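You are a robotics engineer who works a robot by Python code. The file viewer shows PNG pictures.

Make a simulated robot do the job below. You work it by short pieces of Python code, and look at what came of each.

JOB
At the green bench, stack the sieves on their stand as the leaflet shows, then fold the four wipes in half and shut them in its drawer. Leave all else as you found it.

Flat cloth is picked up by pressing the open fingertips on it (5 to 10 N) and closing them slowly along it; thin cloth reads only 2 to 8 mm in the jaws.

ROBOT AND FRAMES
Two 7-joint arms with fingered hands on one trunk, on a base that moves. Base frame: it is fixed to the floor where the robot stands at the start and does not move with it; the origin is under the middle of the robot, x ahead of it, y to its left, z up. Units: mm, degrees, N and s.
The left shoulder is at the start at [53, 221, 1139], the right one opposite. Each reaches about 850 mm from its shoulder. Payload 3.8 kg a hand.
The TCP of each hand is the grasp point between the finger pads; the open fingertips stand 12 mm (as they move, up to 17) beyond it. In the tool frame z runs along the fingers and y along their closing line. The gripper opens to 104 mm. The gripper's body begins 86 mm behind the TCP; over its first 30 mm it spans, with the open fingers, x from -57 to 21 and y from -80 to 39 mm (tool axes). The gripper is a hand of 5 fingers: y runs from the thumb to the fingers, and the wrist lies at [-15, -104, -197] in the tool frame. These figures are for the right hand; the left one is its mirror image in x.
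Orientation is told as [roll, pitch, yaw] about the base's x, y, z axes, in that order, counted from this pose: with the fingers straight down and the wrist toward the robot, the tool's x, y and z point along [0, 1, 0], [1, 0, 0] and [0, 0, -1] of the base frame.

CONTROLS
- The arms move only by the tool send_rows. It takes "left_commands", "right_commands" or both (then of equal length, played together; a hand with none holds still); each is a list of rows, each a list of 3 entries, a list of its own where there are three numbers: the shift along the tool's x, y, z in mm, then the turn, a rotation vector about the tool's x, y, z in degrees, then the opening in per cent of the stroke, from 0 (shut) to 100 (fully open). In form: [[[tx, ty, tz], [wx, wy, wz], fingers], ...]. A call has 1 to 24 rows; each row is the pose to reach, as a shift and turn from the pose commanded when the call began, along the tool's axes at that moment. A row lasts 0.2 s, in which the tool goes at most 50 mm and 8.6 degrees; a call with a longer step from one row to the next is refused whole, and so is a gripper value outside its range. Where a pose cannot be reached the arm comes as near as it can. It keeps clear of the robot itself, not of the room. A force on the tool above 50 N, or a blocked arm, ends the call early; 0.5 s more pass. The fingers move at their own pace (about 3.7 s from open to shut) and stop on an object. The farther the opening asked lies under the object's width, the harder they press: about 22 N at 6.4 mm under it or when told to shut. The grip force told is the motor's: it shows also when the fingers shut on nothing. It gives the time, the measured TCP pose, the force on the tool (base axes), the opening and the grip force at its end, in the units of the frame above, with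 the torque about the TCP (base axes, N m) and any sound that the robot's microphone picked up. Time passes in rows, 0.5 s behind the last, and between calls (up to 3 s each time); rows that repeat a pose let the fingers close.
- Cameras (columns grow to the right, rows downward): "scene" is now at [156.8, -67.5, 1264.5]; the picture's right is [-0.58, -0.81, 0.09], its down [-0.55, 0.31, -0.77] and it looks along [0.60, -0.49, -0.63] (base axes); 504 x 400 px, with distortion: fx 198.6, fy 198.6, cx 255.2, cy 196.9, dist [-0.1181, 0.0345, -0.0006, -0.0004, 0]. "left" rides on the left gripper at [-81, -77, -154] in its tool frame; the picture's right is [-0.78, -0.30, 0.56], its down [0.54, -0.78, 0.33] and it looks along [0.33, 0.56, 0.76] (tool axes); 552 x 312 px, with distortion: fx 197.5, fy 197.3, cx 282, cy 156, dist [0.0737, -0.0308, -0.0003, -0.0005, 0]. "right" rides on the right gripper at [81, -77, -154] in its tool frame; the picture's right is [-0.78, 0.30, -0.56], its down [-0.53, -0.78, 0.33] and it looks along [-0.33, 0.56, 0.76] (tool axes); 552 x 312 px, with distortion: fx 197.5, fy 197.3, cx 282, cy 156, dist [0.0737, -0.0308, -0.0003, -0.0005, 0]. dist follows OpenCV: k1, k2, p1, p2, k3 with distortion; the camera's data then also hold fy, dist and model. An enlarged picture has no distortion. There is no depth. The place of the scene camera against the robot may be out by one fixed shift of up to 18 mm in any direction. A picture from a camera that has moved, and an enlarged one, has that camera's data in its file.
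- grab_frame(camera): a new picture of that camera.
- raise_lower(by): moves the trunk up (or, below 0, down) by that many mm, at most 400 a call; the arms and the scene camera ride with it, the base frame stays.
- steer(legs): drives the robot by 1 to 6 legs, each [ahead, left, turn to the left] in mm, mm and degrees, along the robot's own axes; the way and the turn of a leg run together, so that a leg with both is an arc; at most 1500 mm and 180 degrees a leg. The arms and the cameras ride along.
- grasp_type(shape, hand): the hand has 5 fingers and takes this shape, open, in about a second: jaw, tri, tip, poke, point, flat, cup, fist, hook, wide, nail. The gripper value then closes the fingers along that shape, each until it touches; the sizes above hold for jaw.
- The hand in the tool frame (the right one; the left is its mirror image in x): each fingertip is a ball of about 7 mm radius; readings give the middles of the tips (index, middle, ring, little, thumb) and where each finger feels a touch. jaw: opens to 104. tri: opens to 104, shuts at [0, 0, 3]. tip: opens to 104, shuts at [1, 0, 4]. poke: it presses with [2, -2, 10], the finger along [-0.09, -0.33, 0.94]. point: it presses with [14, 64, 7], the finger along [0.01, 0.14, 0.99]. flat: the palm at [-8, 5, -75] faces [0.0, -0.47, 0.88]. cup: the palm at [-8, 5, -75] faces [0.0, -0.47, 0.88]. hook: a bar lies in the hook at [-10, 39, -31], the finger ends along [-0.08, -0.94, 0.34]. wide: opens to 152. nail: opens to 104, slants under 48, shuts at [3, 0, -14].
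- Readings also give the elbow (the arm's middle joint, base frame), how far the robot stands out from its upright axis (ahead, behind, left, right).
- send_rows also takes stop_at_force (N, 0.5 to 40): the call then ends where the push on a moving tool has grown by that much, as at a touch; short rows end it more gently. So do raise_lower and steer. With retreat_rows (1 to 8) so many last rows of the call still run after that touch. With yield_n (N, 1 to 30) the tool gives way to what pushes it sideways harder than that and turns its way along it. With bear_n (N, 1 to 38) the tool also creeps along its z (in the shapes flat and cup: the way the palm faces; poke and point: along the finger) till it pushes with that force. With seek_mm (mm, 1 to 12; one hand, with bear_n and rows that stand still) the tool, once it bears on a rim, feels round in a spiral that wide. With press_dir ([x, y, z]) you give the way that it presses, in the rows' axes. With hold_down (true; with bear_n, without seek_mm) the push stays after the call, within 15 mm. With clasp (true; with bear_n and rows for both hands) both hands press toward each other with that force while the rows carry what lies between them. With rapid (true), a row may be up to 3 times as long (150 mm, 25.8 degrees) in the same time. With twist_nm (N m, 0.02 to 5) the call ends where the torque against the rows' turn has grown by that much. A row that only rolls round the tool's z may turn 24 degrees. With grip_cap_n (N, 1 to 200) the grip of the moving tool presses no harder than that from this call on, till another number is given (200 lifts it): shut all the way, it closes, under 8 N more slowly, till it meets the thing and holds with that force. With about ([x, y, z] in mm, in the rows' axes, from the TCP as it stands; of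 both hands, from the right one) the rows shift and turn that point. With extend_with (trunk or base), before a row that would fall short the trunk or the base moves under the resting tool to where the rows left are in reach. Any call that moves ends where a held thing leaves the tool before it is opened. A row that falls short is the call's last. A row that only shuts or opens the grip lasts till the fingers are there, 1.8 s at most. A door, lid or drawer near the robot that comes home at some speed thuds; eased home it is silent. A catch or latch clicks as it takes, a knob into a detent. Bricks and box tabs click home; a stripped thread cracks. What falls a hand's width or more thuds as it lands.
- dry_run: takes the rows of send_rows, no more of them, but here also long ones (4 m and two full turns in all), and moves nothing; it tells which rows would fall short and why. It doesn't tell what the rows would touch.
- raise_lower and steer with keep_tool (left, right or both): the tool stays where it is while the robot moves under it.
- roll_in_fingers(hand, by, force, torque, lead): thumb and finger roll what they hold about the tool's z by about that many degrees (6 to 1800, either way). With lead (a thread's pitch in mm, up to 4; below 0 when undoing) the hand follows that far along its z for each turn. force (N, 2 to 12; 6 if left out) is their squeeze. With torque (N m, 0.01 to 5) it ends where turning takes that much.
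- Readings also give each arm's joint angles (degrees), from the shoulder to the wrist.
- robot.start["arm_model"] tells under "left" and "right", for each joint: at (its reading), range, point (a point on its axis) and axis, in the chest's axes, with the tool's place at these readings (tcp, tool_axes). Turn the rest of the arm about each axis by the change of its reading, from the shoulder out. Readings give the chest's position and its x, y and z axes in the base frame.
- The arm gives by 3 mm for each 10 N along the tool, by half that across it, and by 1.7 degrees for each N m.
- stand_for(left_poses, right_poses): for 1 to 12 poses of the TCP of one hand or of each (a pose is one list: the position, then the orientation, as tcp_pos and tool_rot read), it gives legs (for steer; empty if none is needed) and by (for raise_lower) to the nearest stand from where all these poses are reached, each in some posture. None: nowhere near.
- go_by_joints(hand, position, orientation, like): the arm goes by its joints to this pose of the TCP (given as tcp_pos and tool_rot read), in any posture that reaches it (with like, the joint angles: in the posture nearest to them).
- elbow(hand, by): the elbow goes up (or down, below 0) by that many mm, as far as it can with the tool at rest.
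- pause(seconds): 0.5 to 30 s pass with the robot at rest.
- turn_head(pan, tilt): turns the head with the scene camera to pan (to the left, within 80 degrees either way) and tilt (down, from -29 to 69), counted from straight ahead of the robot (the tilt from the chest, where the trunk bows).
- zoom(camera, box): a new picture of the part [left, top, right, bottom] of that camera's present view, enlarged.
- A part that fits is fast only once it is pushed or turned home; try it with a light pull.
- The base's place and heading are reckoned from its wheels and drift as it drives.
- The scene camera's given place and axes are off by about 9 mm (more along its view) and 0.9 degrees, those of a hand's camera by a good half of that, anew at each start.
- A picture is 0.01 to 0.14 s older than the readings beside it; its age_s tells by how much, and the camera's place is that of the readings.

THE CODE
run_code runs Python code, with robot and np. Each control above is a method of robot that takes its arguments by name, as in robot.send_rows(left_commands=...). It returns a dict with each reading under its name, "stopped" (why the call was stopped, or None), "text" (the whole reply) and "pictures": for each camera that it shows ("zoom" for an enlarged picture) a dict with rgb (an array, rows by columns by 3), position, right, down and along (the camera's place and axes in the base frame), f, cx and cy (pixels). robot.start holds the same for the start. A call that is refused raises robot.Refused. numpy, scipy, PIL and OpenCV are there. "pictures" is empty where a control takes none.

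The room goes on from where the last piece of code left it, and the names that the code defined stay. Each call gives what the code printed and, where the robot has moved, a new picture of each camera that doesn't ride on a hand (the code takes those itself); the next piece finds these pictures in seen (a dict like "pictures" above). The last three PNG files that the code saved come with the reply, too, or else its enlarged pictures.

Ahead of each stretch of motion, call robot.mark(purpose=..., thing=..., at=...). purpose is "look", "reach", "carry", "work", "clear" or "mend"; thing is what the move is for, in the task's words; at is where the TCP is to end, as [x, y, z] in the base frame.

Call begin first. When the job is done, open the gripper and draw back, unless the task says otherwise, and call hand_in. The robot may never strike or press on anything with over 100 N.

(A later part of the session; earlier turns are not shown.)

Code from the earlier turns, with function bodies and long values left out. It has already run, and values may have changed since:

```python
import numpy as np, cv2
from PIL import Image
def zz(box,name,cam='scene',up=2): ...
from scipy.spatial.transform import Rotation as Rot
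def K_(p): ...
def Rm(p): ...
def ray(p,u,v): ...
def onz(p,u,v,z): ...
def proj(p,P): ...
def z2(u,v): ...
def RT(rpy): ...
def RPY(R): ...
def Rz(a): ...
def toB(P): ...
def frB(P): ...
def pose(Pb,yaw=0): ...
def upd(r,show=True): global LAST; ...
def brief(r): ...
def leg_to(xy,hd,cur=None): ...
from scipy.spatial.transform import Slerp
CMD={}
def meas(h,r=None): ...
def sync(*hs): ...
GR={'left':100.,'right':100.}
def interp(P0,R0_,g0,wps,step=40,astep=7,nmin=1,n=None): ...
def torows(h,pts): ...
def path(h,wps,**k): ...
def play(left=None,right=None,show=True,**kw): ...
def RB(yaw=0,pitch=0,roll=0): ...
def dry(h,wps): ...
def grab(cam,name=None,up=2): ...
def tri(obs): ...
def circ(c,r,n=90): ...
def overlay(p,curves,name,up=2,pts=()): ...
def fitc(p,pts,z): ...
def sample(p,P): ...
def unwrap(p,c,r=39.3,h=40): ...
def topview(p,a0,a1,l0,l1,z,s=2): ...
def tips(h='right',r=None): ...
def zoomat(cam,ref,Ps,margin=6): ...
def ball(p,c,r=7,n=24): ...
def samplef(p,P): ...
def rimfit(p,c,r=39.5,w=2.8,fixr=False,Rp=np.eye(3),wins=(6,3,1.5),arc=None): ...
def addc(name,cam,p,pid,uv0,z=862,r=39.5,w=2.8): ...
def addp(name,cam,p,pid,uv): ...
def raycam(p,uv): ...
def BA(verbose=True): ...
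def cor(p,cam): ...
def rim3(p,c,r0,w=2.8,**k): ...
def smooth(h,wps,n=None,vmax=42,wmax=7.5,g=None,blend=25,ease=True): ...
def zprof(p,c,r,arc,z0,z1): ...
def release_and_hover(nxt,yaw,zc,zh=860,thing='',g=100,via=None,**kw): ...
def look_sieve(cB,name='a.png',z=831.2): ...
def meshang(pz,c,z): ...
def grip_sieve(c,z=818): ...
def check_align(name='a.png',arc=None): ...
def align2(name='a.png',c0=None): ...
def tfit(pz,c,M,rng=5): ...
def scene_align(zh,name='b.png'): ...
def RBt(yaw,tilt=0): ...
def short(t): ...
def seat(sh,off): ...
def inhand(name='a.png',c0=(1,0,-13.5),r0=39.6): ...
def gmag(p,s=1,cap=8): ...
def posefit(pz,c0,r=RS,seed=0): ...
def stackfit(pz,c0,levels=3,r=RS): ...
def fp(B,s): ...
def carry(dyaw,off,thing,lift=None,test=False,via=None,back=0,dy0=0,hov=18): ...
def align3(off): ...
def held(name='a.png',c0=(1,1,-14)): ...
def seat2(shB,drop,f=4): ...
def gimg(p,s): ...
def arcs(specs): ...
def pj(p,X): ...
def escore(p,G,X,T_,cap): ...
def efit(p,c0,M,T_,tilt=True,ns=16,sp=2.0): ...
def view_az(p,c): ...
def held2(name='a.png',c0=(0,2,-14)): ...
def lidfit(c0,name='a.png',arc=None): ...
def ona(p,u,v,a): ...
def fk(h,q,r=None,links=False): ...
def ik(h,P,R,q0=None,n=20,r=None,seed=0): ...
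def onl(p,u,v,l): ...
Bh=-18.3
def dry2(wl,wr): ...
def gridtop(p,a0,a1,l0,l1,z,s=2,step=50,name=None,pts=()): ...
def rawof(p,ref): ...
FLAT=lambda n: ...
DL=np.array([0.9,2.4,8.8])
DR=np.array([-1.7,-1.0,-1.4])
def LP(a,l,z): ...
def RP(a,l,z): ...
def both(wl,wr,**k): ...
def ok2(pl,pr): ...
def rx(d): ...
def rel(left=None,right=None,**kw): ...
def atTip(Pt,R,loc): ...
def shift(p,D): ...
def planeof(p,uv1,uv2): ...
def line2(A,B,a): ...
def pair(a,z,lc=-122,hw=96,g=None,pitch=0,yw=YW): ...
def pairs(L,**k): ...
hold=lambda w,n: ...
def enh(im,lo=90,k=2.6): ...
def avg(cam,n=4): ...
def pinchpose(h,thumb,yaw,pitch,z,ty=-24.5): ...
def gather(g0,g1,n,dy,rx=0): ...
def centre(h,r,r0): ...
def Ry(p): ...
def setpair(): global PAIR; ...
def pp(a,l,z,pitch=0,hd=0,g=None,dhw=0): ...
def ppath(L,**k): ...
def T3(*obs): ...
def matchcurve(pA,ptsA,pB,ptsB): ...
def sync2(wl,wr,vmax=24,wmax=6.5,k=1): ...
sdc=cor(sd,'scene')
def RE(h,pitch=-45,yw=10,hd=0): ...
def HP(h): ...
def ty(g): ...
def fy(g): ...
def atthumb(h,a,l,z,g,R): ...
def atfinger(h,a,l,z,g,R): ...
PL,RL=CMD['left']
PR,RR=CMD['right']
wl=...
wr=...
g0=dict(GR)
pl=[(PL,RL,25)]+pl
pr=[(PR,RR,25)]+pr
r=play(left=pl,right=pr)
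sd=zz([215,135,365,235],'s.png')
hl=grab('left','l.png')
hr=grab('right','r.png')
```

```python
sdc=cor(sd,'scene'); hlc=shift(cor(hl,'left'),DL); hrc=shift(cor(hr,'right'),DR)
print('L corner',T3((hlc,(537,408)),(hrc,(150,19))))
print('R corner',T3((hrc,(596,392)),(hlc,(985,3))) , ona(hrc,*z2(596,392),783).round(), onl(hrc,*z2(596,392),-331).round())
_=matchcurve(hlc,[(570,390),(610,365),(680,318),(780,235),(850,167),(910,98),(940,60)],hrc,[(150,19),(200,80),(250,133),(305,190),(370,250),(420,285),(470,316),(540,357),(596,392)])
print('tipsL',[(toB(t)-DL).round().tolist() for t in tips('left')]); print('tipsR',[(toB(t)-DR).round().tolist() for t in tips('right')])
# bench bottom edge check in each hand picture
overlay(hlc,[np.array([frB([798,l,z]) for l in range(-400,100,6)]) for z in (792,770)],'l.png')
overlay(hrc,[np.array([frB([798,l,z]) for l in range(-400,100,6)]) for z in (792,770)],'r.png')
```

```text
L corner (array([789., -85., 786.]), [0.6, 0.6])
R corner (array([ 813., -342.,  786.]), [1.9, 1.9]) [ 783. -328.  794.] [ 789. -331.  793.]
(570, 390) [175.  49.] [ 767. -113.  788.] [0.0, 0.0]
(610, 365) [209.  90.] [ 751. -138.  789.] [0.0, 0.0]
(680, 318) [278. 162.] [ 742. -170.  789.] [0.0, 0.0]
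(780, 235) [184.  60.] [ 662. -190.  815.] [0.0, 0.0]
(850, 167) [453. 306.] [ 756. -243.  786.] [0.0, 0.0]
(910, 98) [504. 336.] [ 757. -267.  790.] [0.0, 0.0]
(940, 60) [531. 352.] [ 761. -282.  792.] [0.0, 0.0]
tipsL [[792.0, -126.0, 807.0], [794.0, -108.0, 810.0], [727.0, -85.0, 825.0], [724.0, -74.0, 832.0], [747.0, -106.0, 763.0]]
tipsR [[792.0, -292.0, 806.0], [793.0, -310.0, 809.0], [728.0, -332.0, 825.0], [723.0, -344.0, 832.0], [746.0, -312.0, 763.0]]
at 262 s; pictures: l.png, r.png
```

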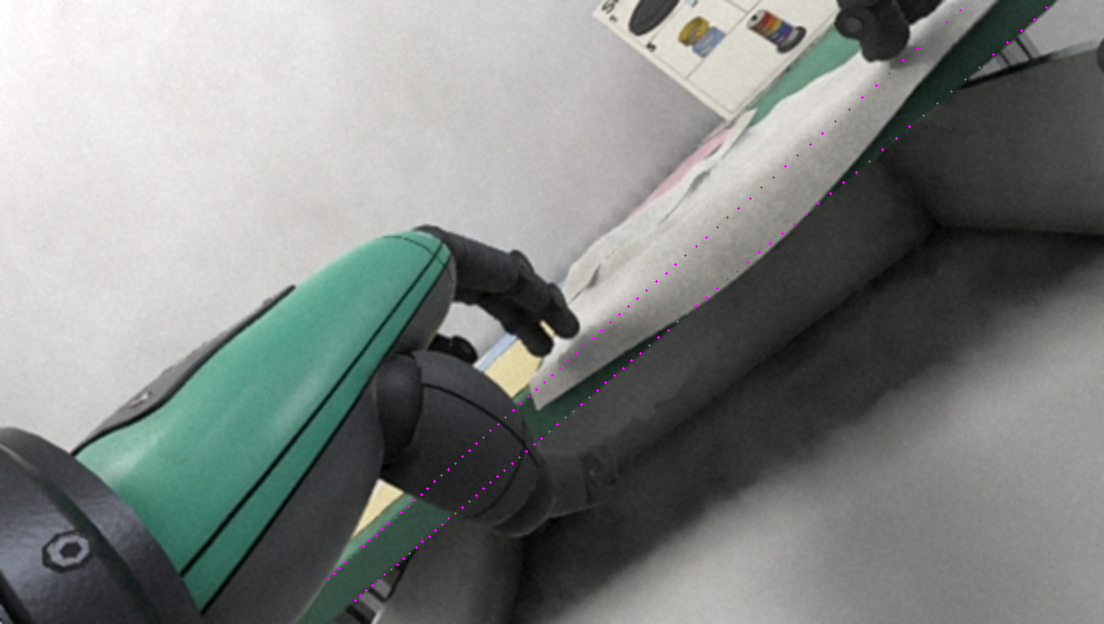

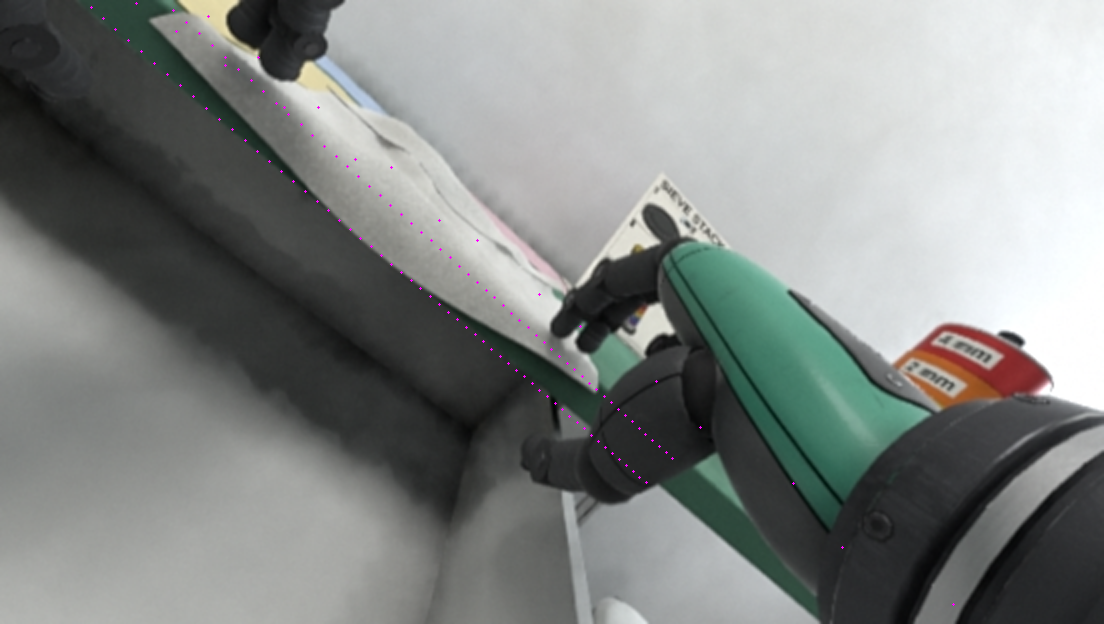

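```python
def scoop(h,l,gs,at=787,zf=802.5,pitch=-45):
    R=RE(h,pitch); out=[]
    for g in gs:
        f=toB(R@np.array([0,fy(g),4.0])*1000)/1000; t=toB(R@np.array([0,ty(g),3.0])*1000)/1000
        out.append((HP(h)(at-t[0],l,zf-f[2]),R,g))
    return out
gs=[48,43,38,33,28,23,18,13,7,0,0]
rowsL=scoop('left',-112,gs); rowsR=scoop('right',-305,gs)
pl=smooth('left',[rowsL[0]],n=3)+rowsL[1:]; pr=smooth('right',[rowsR[0]],n=3)+rowsR[1:]
print([(toB(p[0])-DR).round().tolist() for p in pr])
if ok2(pl,pr):
    robot.mark(purpose='reach',thing='white wipe',at=pr[-1][0].tolist())
    r=play(left=pl,right=pr)
    print(r['left_fingertips'],r['right_fingertips'])
    sd=zz([215,135,365,235],'s.png'); hl=zz([220,130,380,240],'l.png',cam='left'); hr=zz([190,130,350,240],'r.png',cam='right')
```

```text
[[779.0, -306.0, 787.0], [801.0, -305.0, 784.0], [808.0, -305.0, 783.0], [806.0, -305.0, 785.0], [804.0, -305.0, 786.0], [802.0, -305.0, 788.0], [800.0, -305.0, 790.0], [799.0, -305.0, 792.0], [797.0, -305.0, 794.0], [795.0, -305.0, 796.0], [793.0, -305.0, 798.0], [790.0, -305.0, 800.0], [790.0, -305.0, 800.0]]
t=265.2 stop=None
 left: B[ 791.8 -109.6  811.1] rpyB[  9.6 -44.4 -13.7] F[1.6 0.4 4.1] T[-0.05, -0.1, -0.18] op0.0 g14.8 q[47.8, 30.2, -84.3, 111.0, -41.2, -74.3, 84.8] elB[509.  241.2 923.1]
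 right: B[ 789.1 -306.4  800.7] rpyB[-10.2 -44.3  14.2] F[ 2.3 -0.9  4.8] T[0.02, -0.05, 0.01] op4.2 g0.0 q[68.6, 67.1, -107.8, 121.1, -46.7, -60.3, 113.0] elB[ 447.8 -579.9 1051. ]
  >> left joints allow a turn about the tool's z of: [120.0, -110.0] | right joints allow a turn about the tool's z of: [190.0, -290.0]
[[-10.1, 5.7, 4.6], [8.7, 6.2, 5.7], [25.7, -7.8, -54.8], [37.2, -8.8, -61.4], [0.6, -8.5, 4.5]] [[9.7, 8.2, 4.7], [-8.4, 6.6, 4.9], [-24.8, -6.6, -54.0], [-36.9, -7.8, -62.2], [0.6, -13.6, 2.9]]
at 266 s; pictures: scene, s.png, l.png, r.png
```

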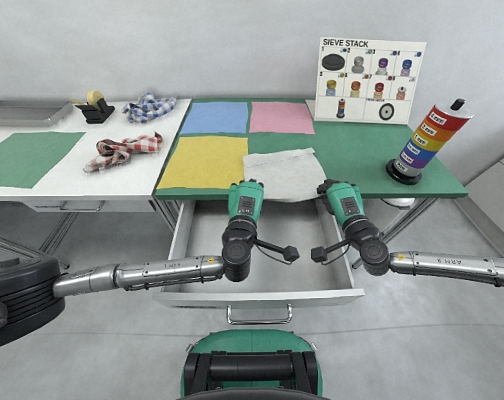

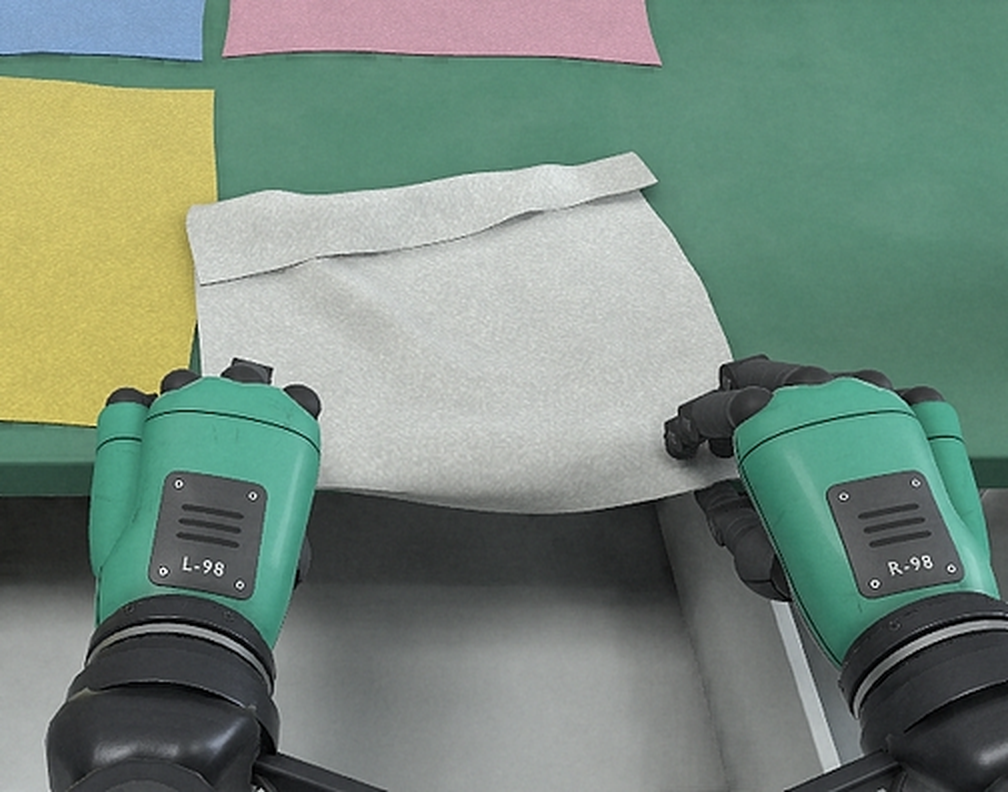

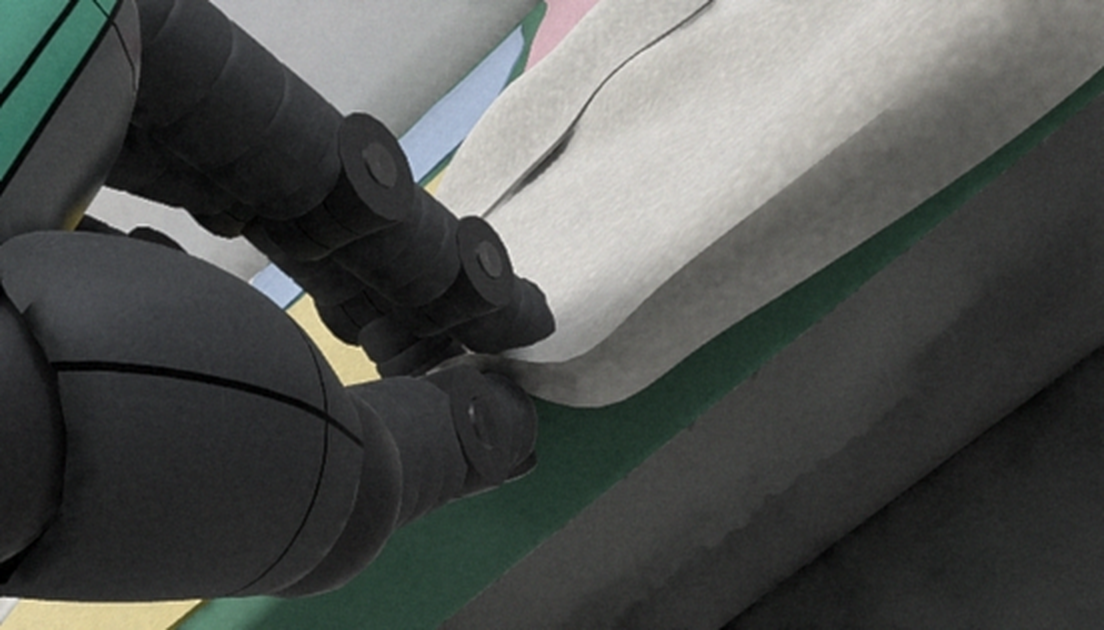

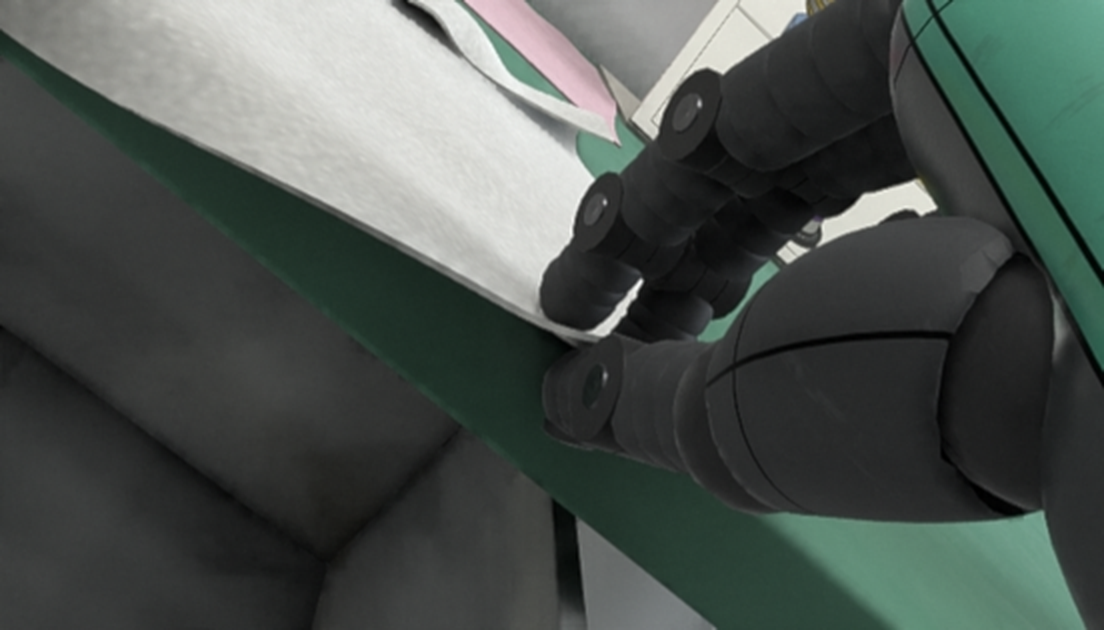

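```python
PAIR=dict(hw=96.5,yl=-10,yr=10)
def ppath(L,**k):
    W=[pp(*x) for x in L]; return sync2([w[0] for w in W],[w[1] for w in W],**k)
L=[(786,-208.5,825,-45),(765,-208,915,-25),(735,-205,1000,-5),(690,-190,1018,10),(648,-130,965,20),(636,-118,915,23)]
pl,pr=ppath(L,vmax=30,wmax=7,k=1.5)
pl=[(CMD['left'][0],CMD['left'][1],0)]+pl; pr=[(CMD['right'][0],CMD['right'][1],0)]+pr
print(len(pl))
if ok2(pl,pr):
    robot.mark(purpose='carry',thing='white wipe',at=pr[-1][0].tolist())
    r=play(left=pl,right=pr)
    sd=zz([160,170,350,320],'s.png'); hl=grab('left','l.png'); hr=grab('right','r.png')
```

```text
17
t=269.9 stop=None
 left: B[636.  -19.4 924.7] rpyB[ -4.4  22.7 -10.7] F[ 0.2 -3.2 -0.8] T[-0.09, -0.03, 0.05] op0.0 g21.8 q[75.1, 48.5, -63.3, 133.2, 71.4, -98.0, 69.6] elB[ 540.6  320.9 1055. ]
 right: B[ 632.5 -213.6  914.4] rpyB[ 4.5 22.7 11.3] F[-0.1  3.8  0.6] T[0.06, -0.03, -0.02] op0.0 g22.2 q[102.0, 59.1, -91.8, 135.3, 79.9, -80.0, 67.6] elB[ 507.  -558.2 1137.9]
  >> left joints allow a turn about the tool's z of: [220.0, -140.0] | right joints allow a turn about the tool's z of: [140.0, -220.0]
at 271 s; pictures: scene, s.png, l.png, r.png
```

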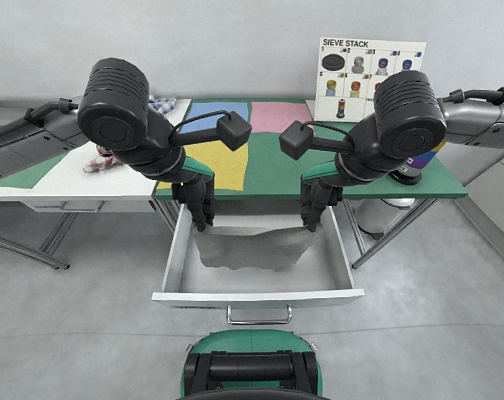

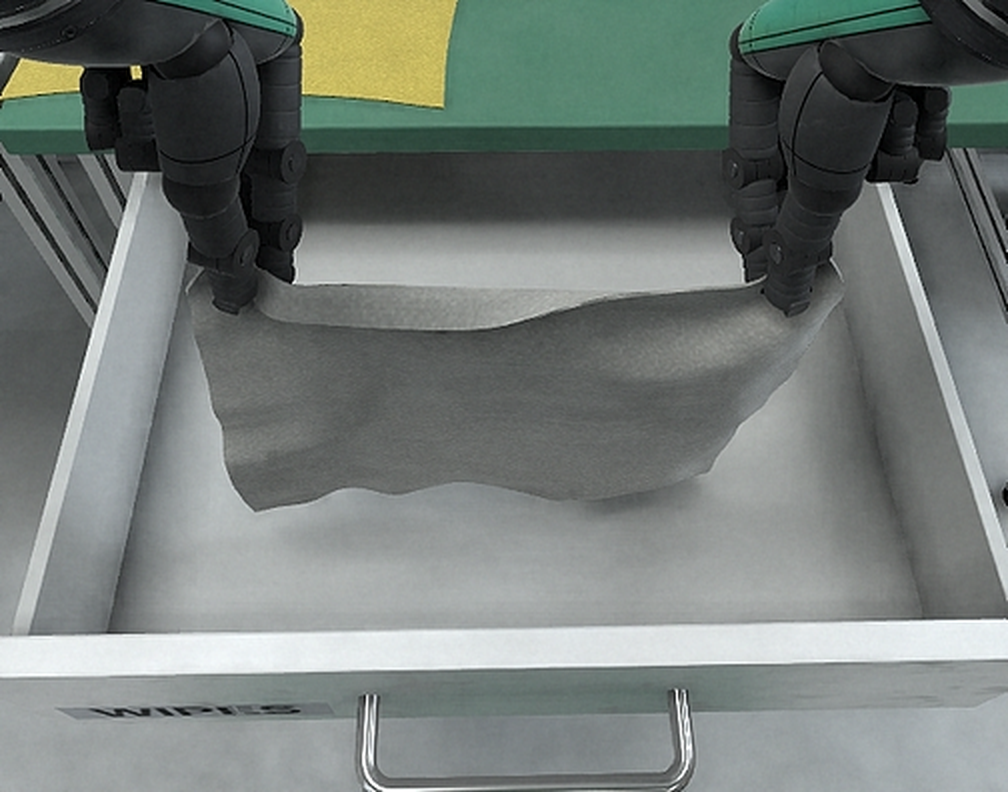

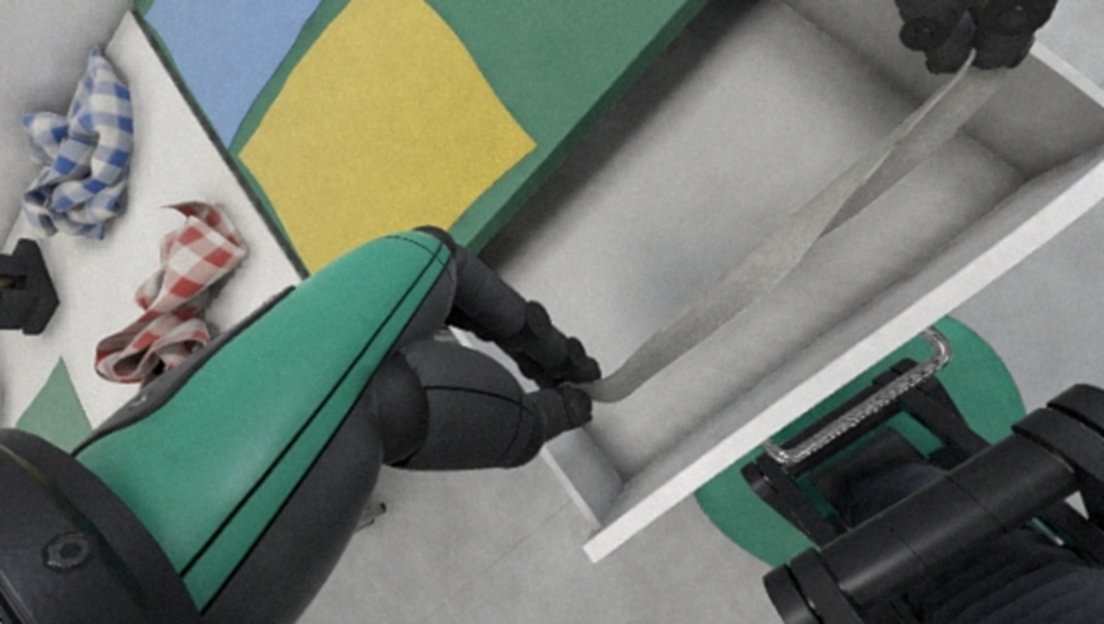

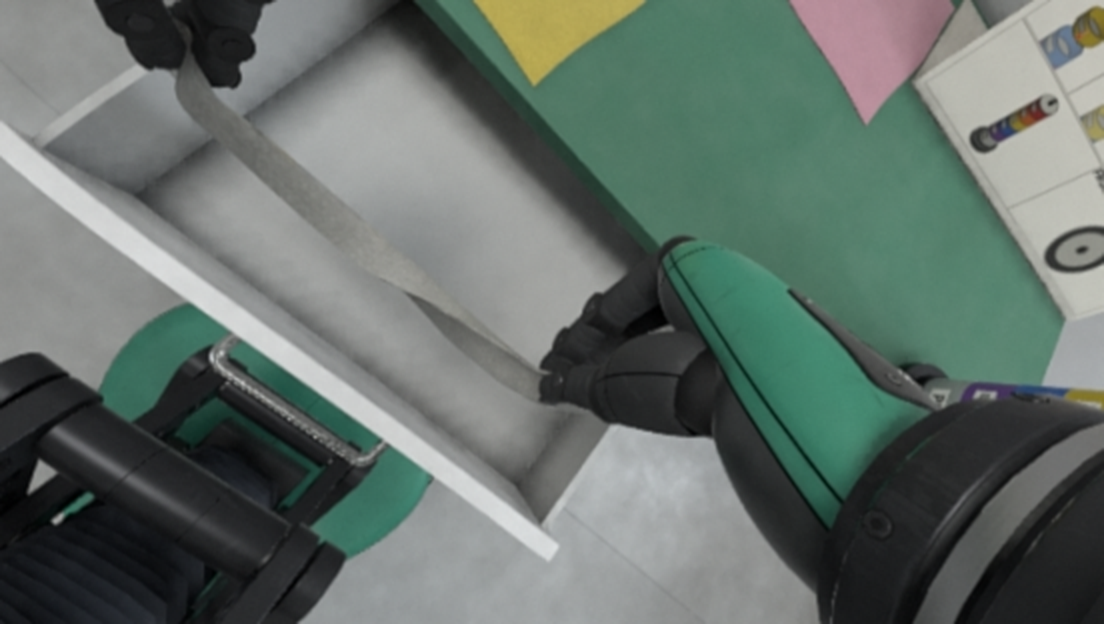

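```python
sdc=cor(sd,'scene')
for uv in [(255,511),(350,488),(470,482),(570,500),(708,472)]: print(uv,[ona(sdc,*z2(*uv),a).round().tolist() for a in (615,630,645,660)])
a=zz([192,240,308,280],'s.png'); im=cv2.resize(a['rgb'],None,fx=2,fy=2,interpolation=cv2.INTER_CUBIC); Image.fromarray(enh(im,50,1.9)).save('s.png')
```

```text
(255, 511) [[615.0, 10.0, 710.0], [630.0, 21.0, 664.0], [645.0, 31.0, 618.0], [660.0, 42.0, 572.0]]
(350, 488) [[615.0, -41.0, 741.0], [630.0, -35.0, 698.0], [645.0, -29.0, 655.0], [660.0, -23.0, 612.0]]
(470, 482) [[615.0, -99.0, 747.0], [630.0, -98.0, 705.0], [645.0, -97.0, 662.0], [660.0, -97.0, 620.0]]
(570, 500) [[615.0, -148.0, 720.0], [630.0, -152.0, 675.0], [645.0, -156.0, 630.0], [660.0, -160.0, 585.0]]
(708, 472) [[615.0, -211.0, 757.0], [630.0, -220.0, 715.0], [645.0, -230.0, 673.0], [660.0, -239.0, 632.0]]
at 272 s; pictures: s.png
```

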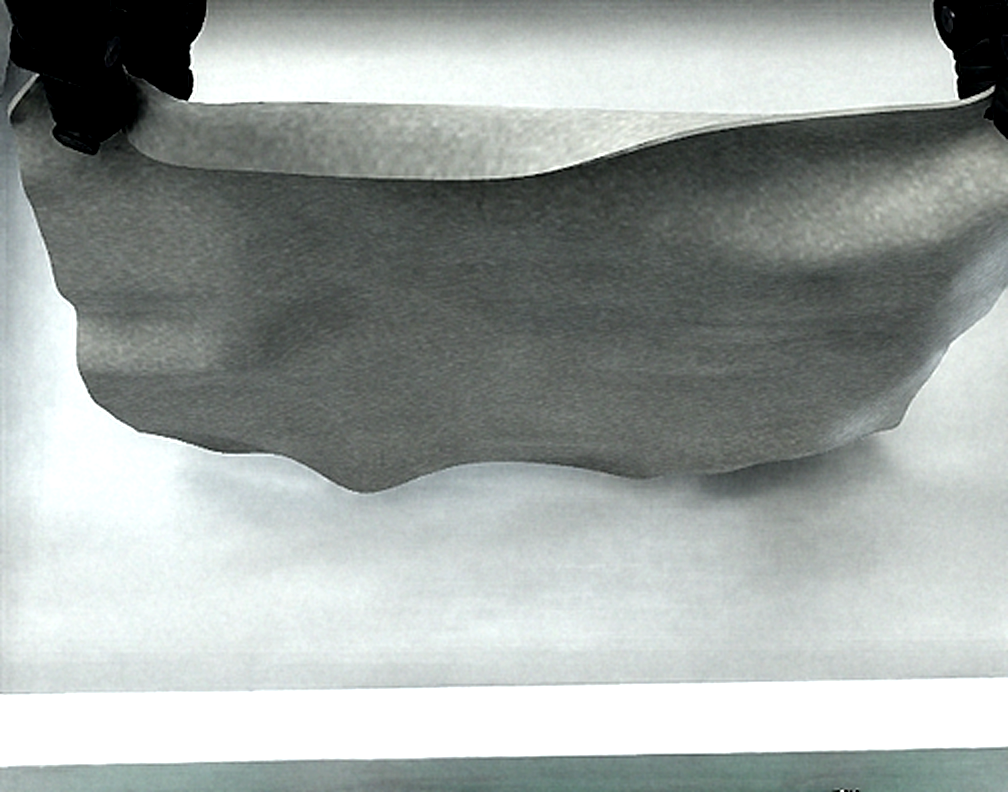

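```python
sync()
PAIR['hw']=95
L=[(660,-118,888,18),(710,-118,838,8),(755,-118,790,0),(757,-118,768,0),(725,-118,758,0),(690,-118,733,0)]
pl,pr=ppath(L,vmax=20,wmax=7,k=1)
print(len(pl),np.array([toB(x[0])-DR for x in pr]).round()[:,[0,2]].tolist())
if ok2(pl,pr):
    robot.mark(purpose='work',thing='white wipe',at=pr[-1][0].tolist())
    r=play(left=pl,right=pr)
    sd=zz([185,210,315,295],'s.png'); hl=avg('left'); hr=avg('right')
    hlc=shift(cor(hl,'left'),DL); hrc=shift(cor(hr,'right'),DR); sdc=cor(sd,'scene')
    for p,n in ((hlc,'l.png'),(hrc,'r.png')):
        Image.fromarray(enh(gridtop(p,570,800,-290,70,662,s=3),70,2.2)).save(n)
```

```text
15 [[642.0, 908.0], [655.0, 893.0], [669.0, 879.0], [683.0, 865.0], [697.0, 851.0], [711.0, 837.0], [725.0, 822.0], [739.0, 807.0], [751.0, 792.0], [755.0, 775.0], [744.0, 764.0], [725.0, 757.0], [709.0, 746.0], [696.0, 737.0], [690.0, 733.0]]
t=275.0 stop=None
 left: B[692.2 -20.5 741.7] rpyB[  0.3  -0.1 -10. ] F[ 0.3 -2.5 -0.7] T[-0.14, -0.02, -0.02] op0.0 g22.3 q[55.5, 49.6, -83.2, 126.0, 15.9, -72.4, 74.3] elB[496.5 323.2 987. ]
 right: B[ 689.3 -216.4  730.9] rpyB[-0.2  0.2  9.9] F[ 0.   2.8 -0.2] T[0.16, 0.04, 0.07] op0.0 g22.0 q[78.6, 54.2, -108.6, 126.6, 18.2, -62.5, 85.9] elB[ 510.5 -543.2 1053. ]
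  >> left joints allow a turn about the tool's z of: [240.0, -100.0] | right joints allow a turn about the tool's z of: [100.0, -50.0]
at 275 s; pictures: scene, s.png, l.png, r.png
```

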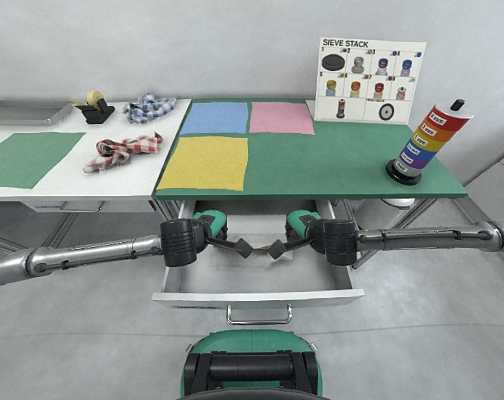

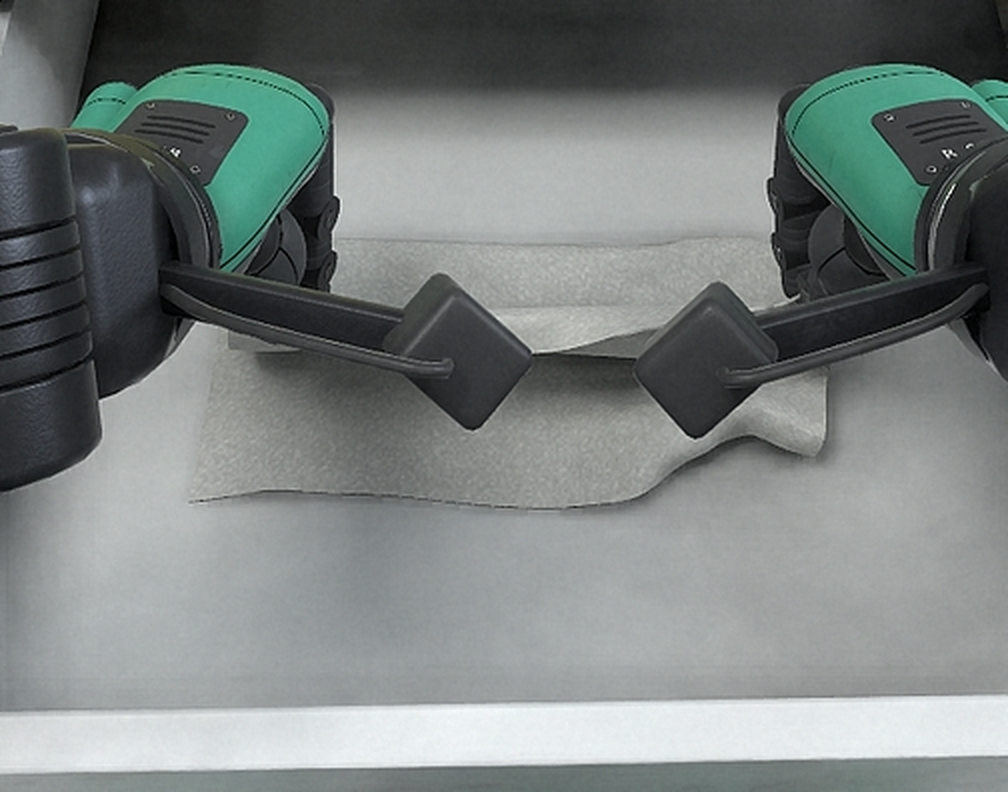

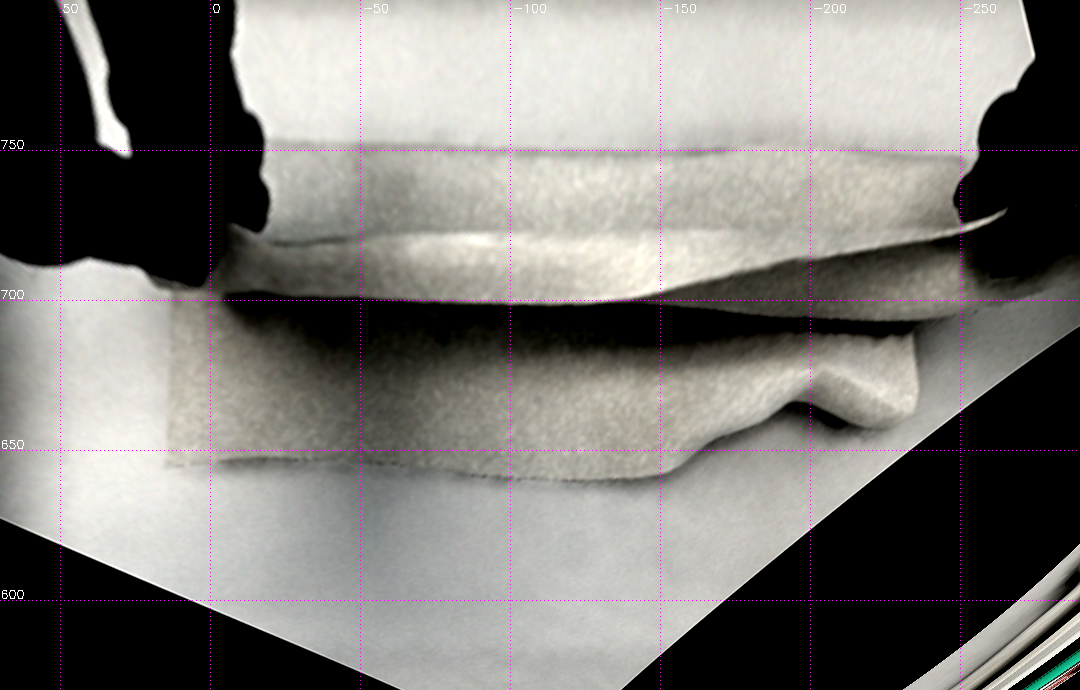

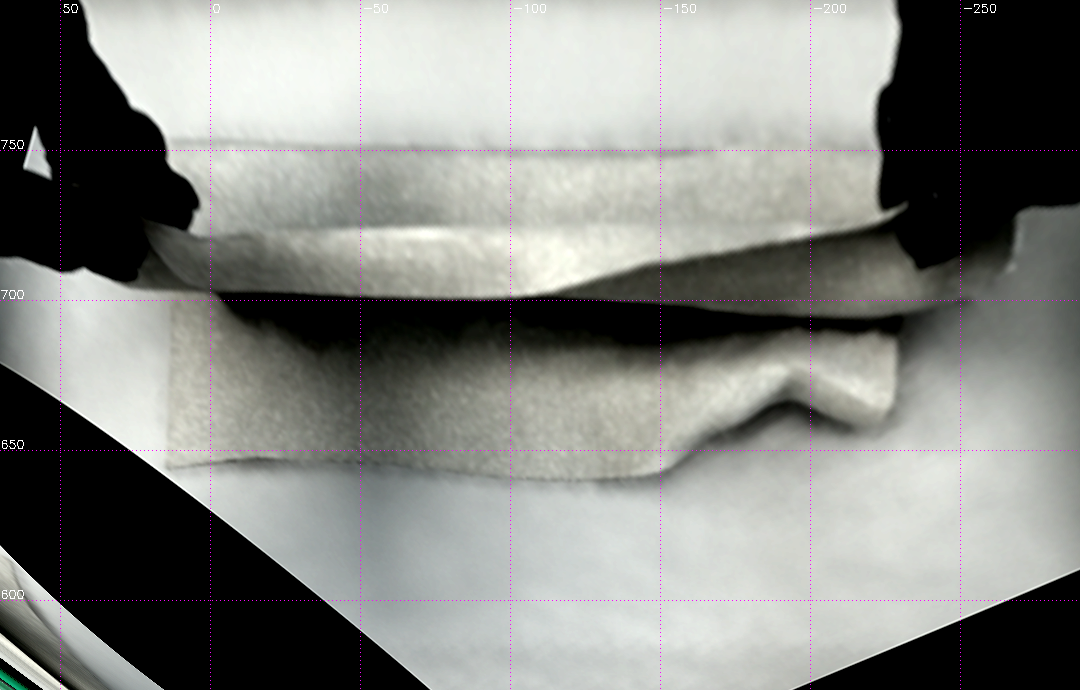

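```python
PAIR['hw']=94
pl,pr=ppath([(672,-118,820,10),(635,-118,908,24),(590,-118,912,36)],vmax=24,wmax=6,k=1.2)
print(len(pl))
if ok2(pl,pr):
    robot.mark(purpose='mend',thing='white wipe',at=pr[-1][0].tolist())
    r=play(left=pl,right=pr)
    sd=zz([160,190,350,330],'s.png'); hl=grab('left','l.png'); hr=grab('right','r.png')
```

```text
11
t=277.8 stop=None
 left: B[591.2 -20.7 920.5] rpyB[ -7.   35.  -12.3] F[ 0.2 -2.4 -0.7] T[-0.09, -0.03, 0.06] op0.0 g21.8 q[72.9, 47.2, -62.0, 132.4, 82.1, -101.5, 72.0] elB[ 542.3  316.3 1045.1]
 right: B[ 589.2 -213.6  909.9] rpyB[ 6.7 35.2 11.8] F[0.2 3.4 0.5] T[-0.03, -0.02, -0.01] op0.0 g22.0 q[100.7, 58.3, -91.5, 134.2, 91.0, -83.6, 67.5] elB[ 511.1 -555.4 1133. ]
  >> left joints allow a turn about the tool's z of: [220.0, -140.0] | right joints allow a turn about the tool's z of: [140.0, -220.0]
at 279 s; pictures: scene, s.png, l.png, r.png
```

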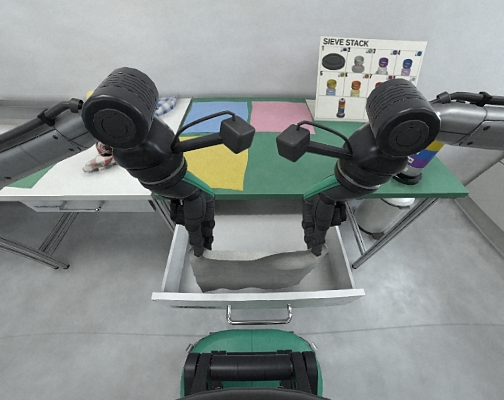

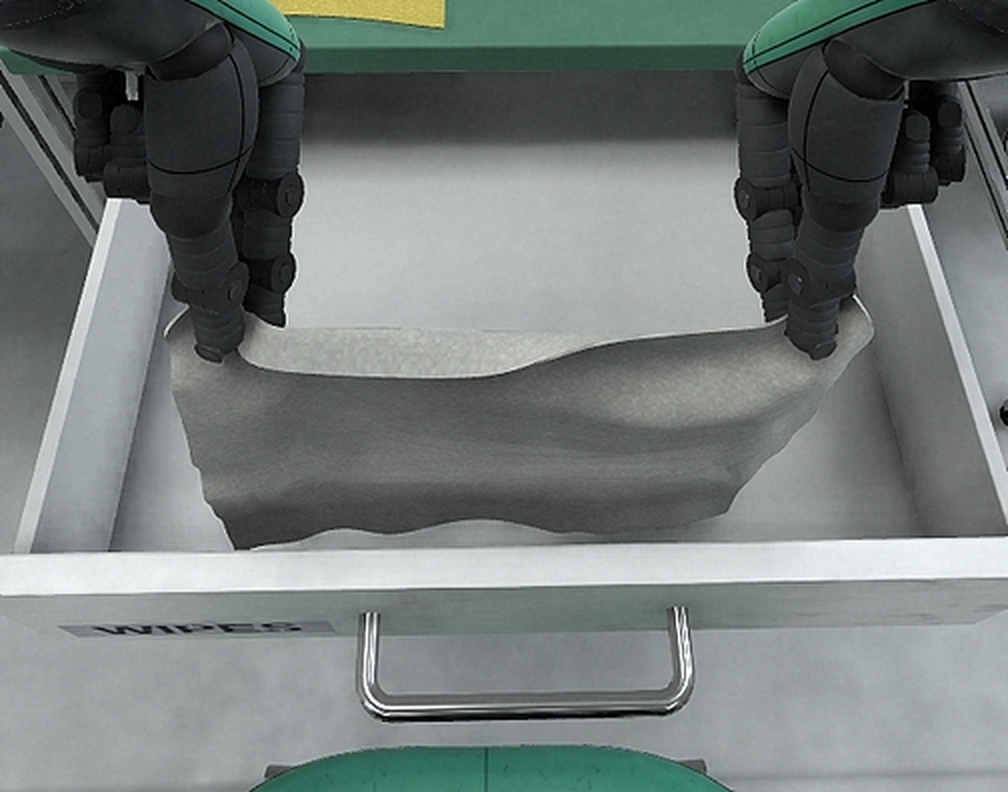

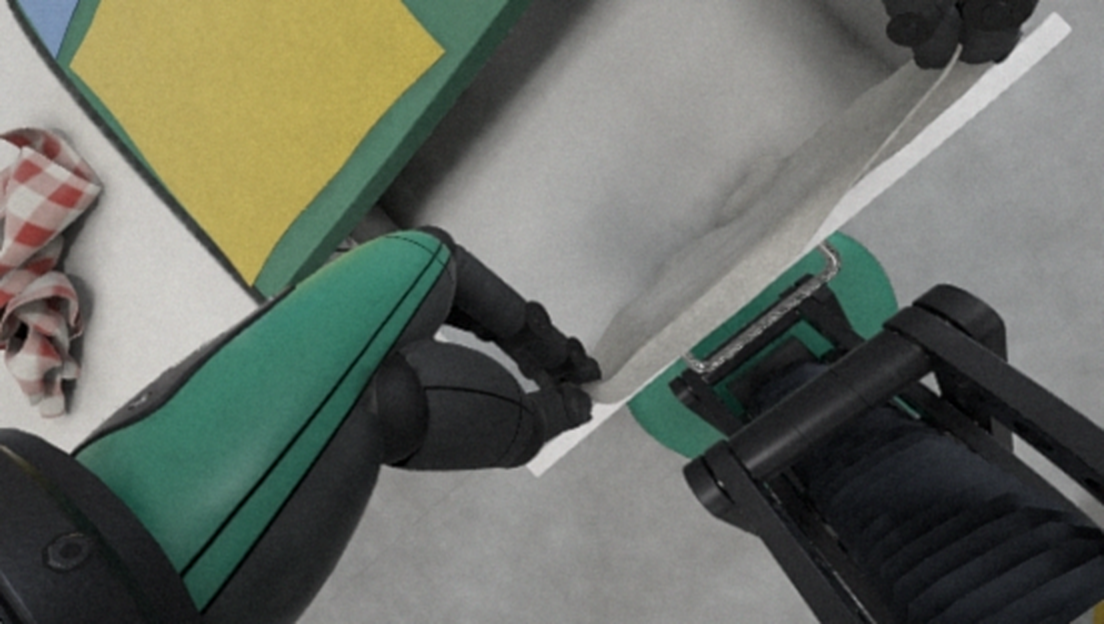

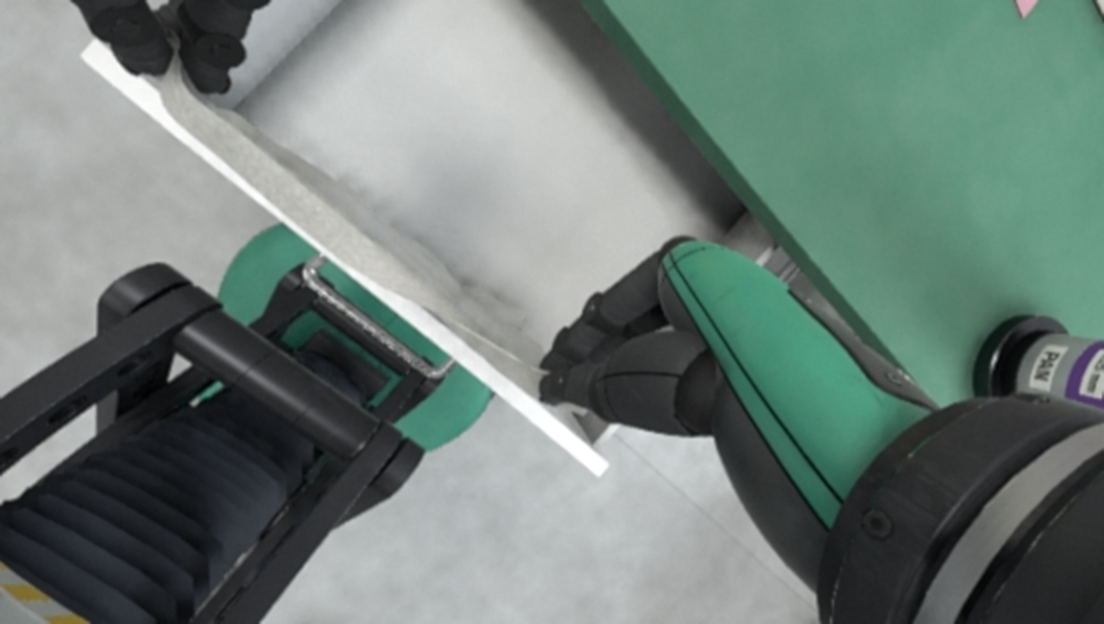

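```python
a=zz([192,260,312,300],'s.png'); b=zz([300,50,440,170],'l.png',cam='left'); c=zz([140,70,280,190],'r.png',cam='right')
for p,n in ((a,'s.png'),(b,'l.png'),(c,'r.png')):
    im=cv2.resize(p['rgb'],None,fx=2,fy=2,interpolation=cv2.INTER_CUBIC); Image.fromarray(enh(im,50,1.9)).save(n)
ac=cor(a,'scene'); bc=shift(cor(b,'left'),DL); cc=shift(cor(c,'right'),DR)
```

```text
at 279 s; pictures: s.png, l.png, r.png
```

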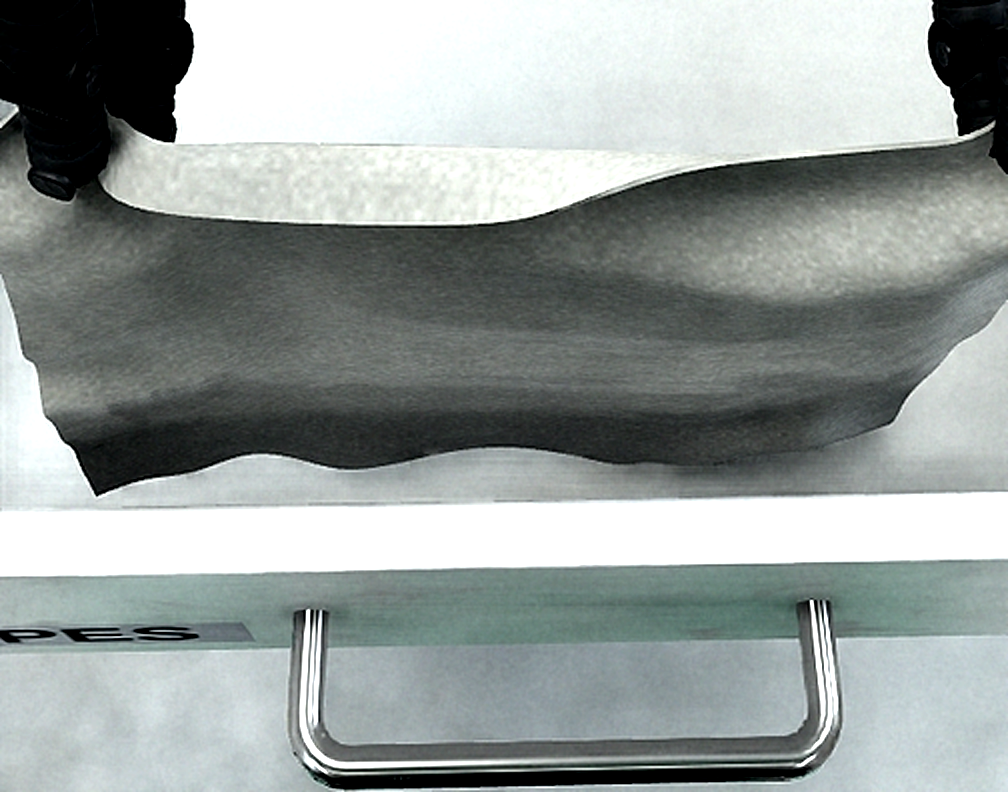

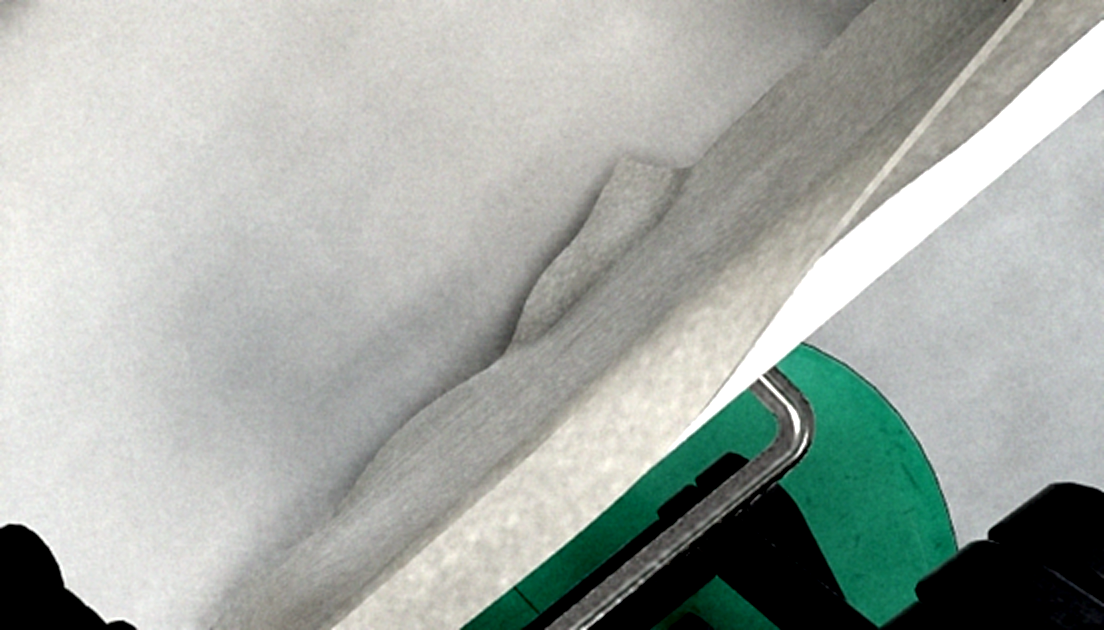

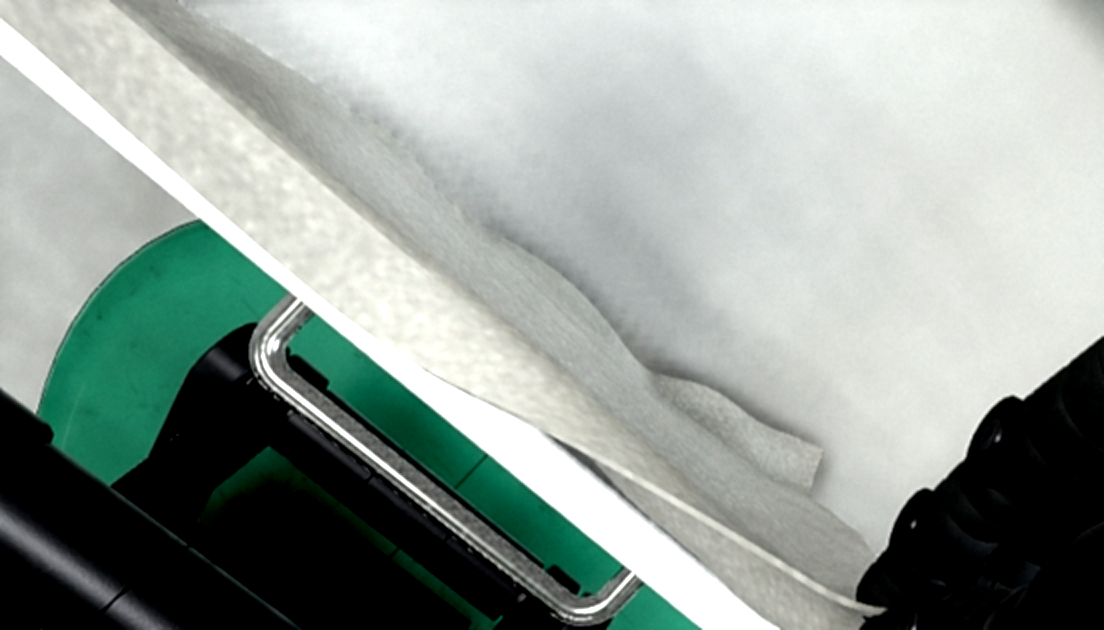

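```python
print('BR tip',T3((bc,(620,157)),(cc,(823,451))))
print('BR crease',T3((ac,(890,423)),(bc,(690,168)),(cc,(812,490))))
print([ona(ac,*z2(97,495),a).round() for a in (580,590,600)], [onz(ac,*z2(890,423),z).round() for z in (662,670)])
print('tip on z',[(toB(onz(bc,*z2(620,157),z)).round(),toB(onz(cc,*z2(823,451),z)).round()) for z in (662,670,680)])
```

```text
BR tip (array([ 603., -211.,  706.]), [0.6, 0.6])
BR crease (array([ 586., -226.,  690.]), [2.2, 3.3, 4.9])
[array([580.,  29., 632.]), array([590.,  39., 587.]), array([600.,  50., 542.])] [array([ 488., -407.,  662.]), array([ 487., -404.,  670.])]
tip on z [(array([ 603., -226.,  662.]), array([ 602., -219.,  662.])), (array([ 603., -223.,  670.]), array([ 602., -217.,  670.])), (array([ 604., -220.,  680.]), array([ 602., -216.,  680.]))]
at 279 s; pictures: none, as the robot has not moved
```

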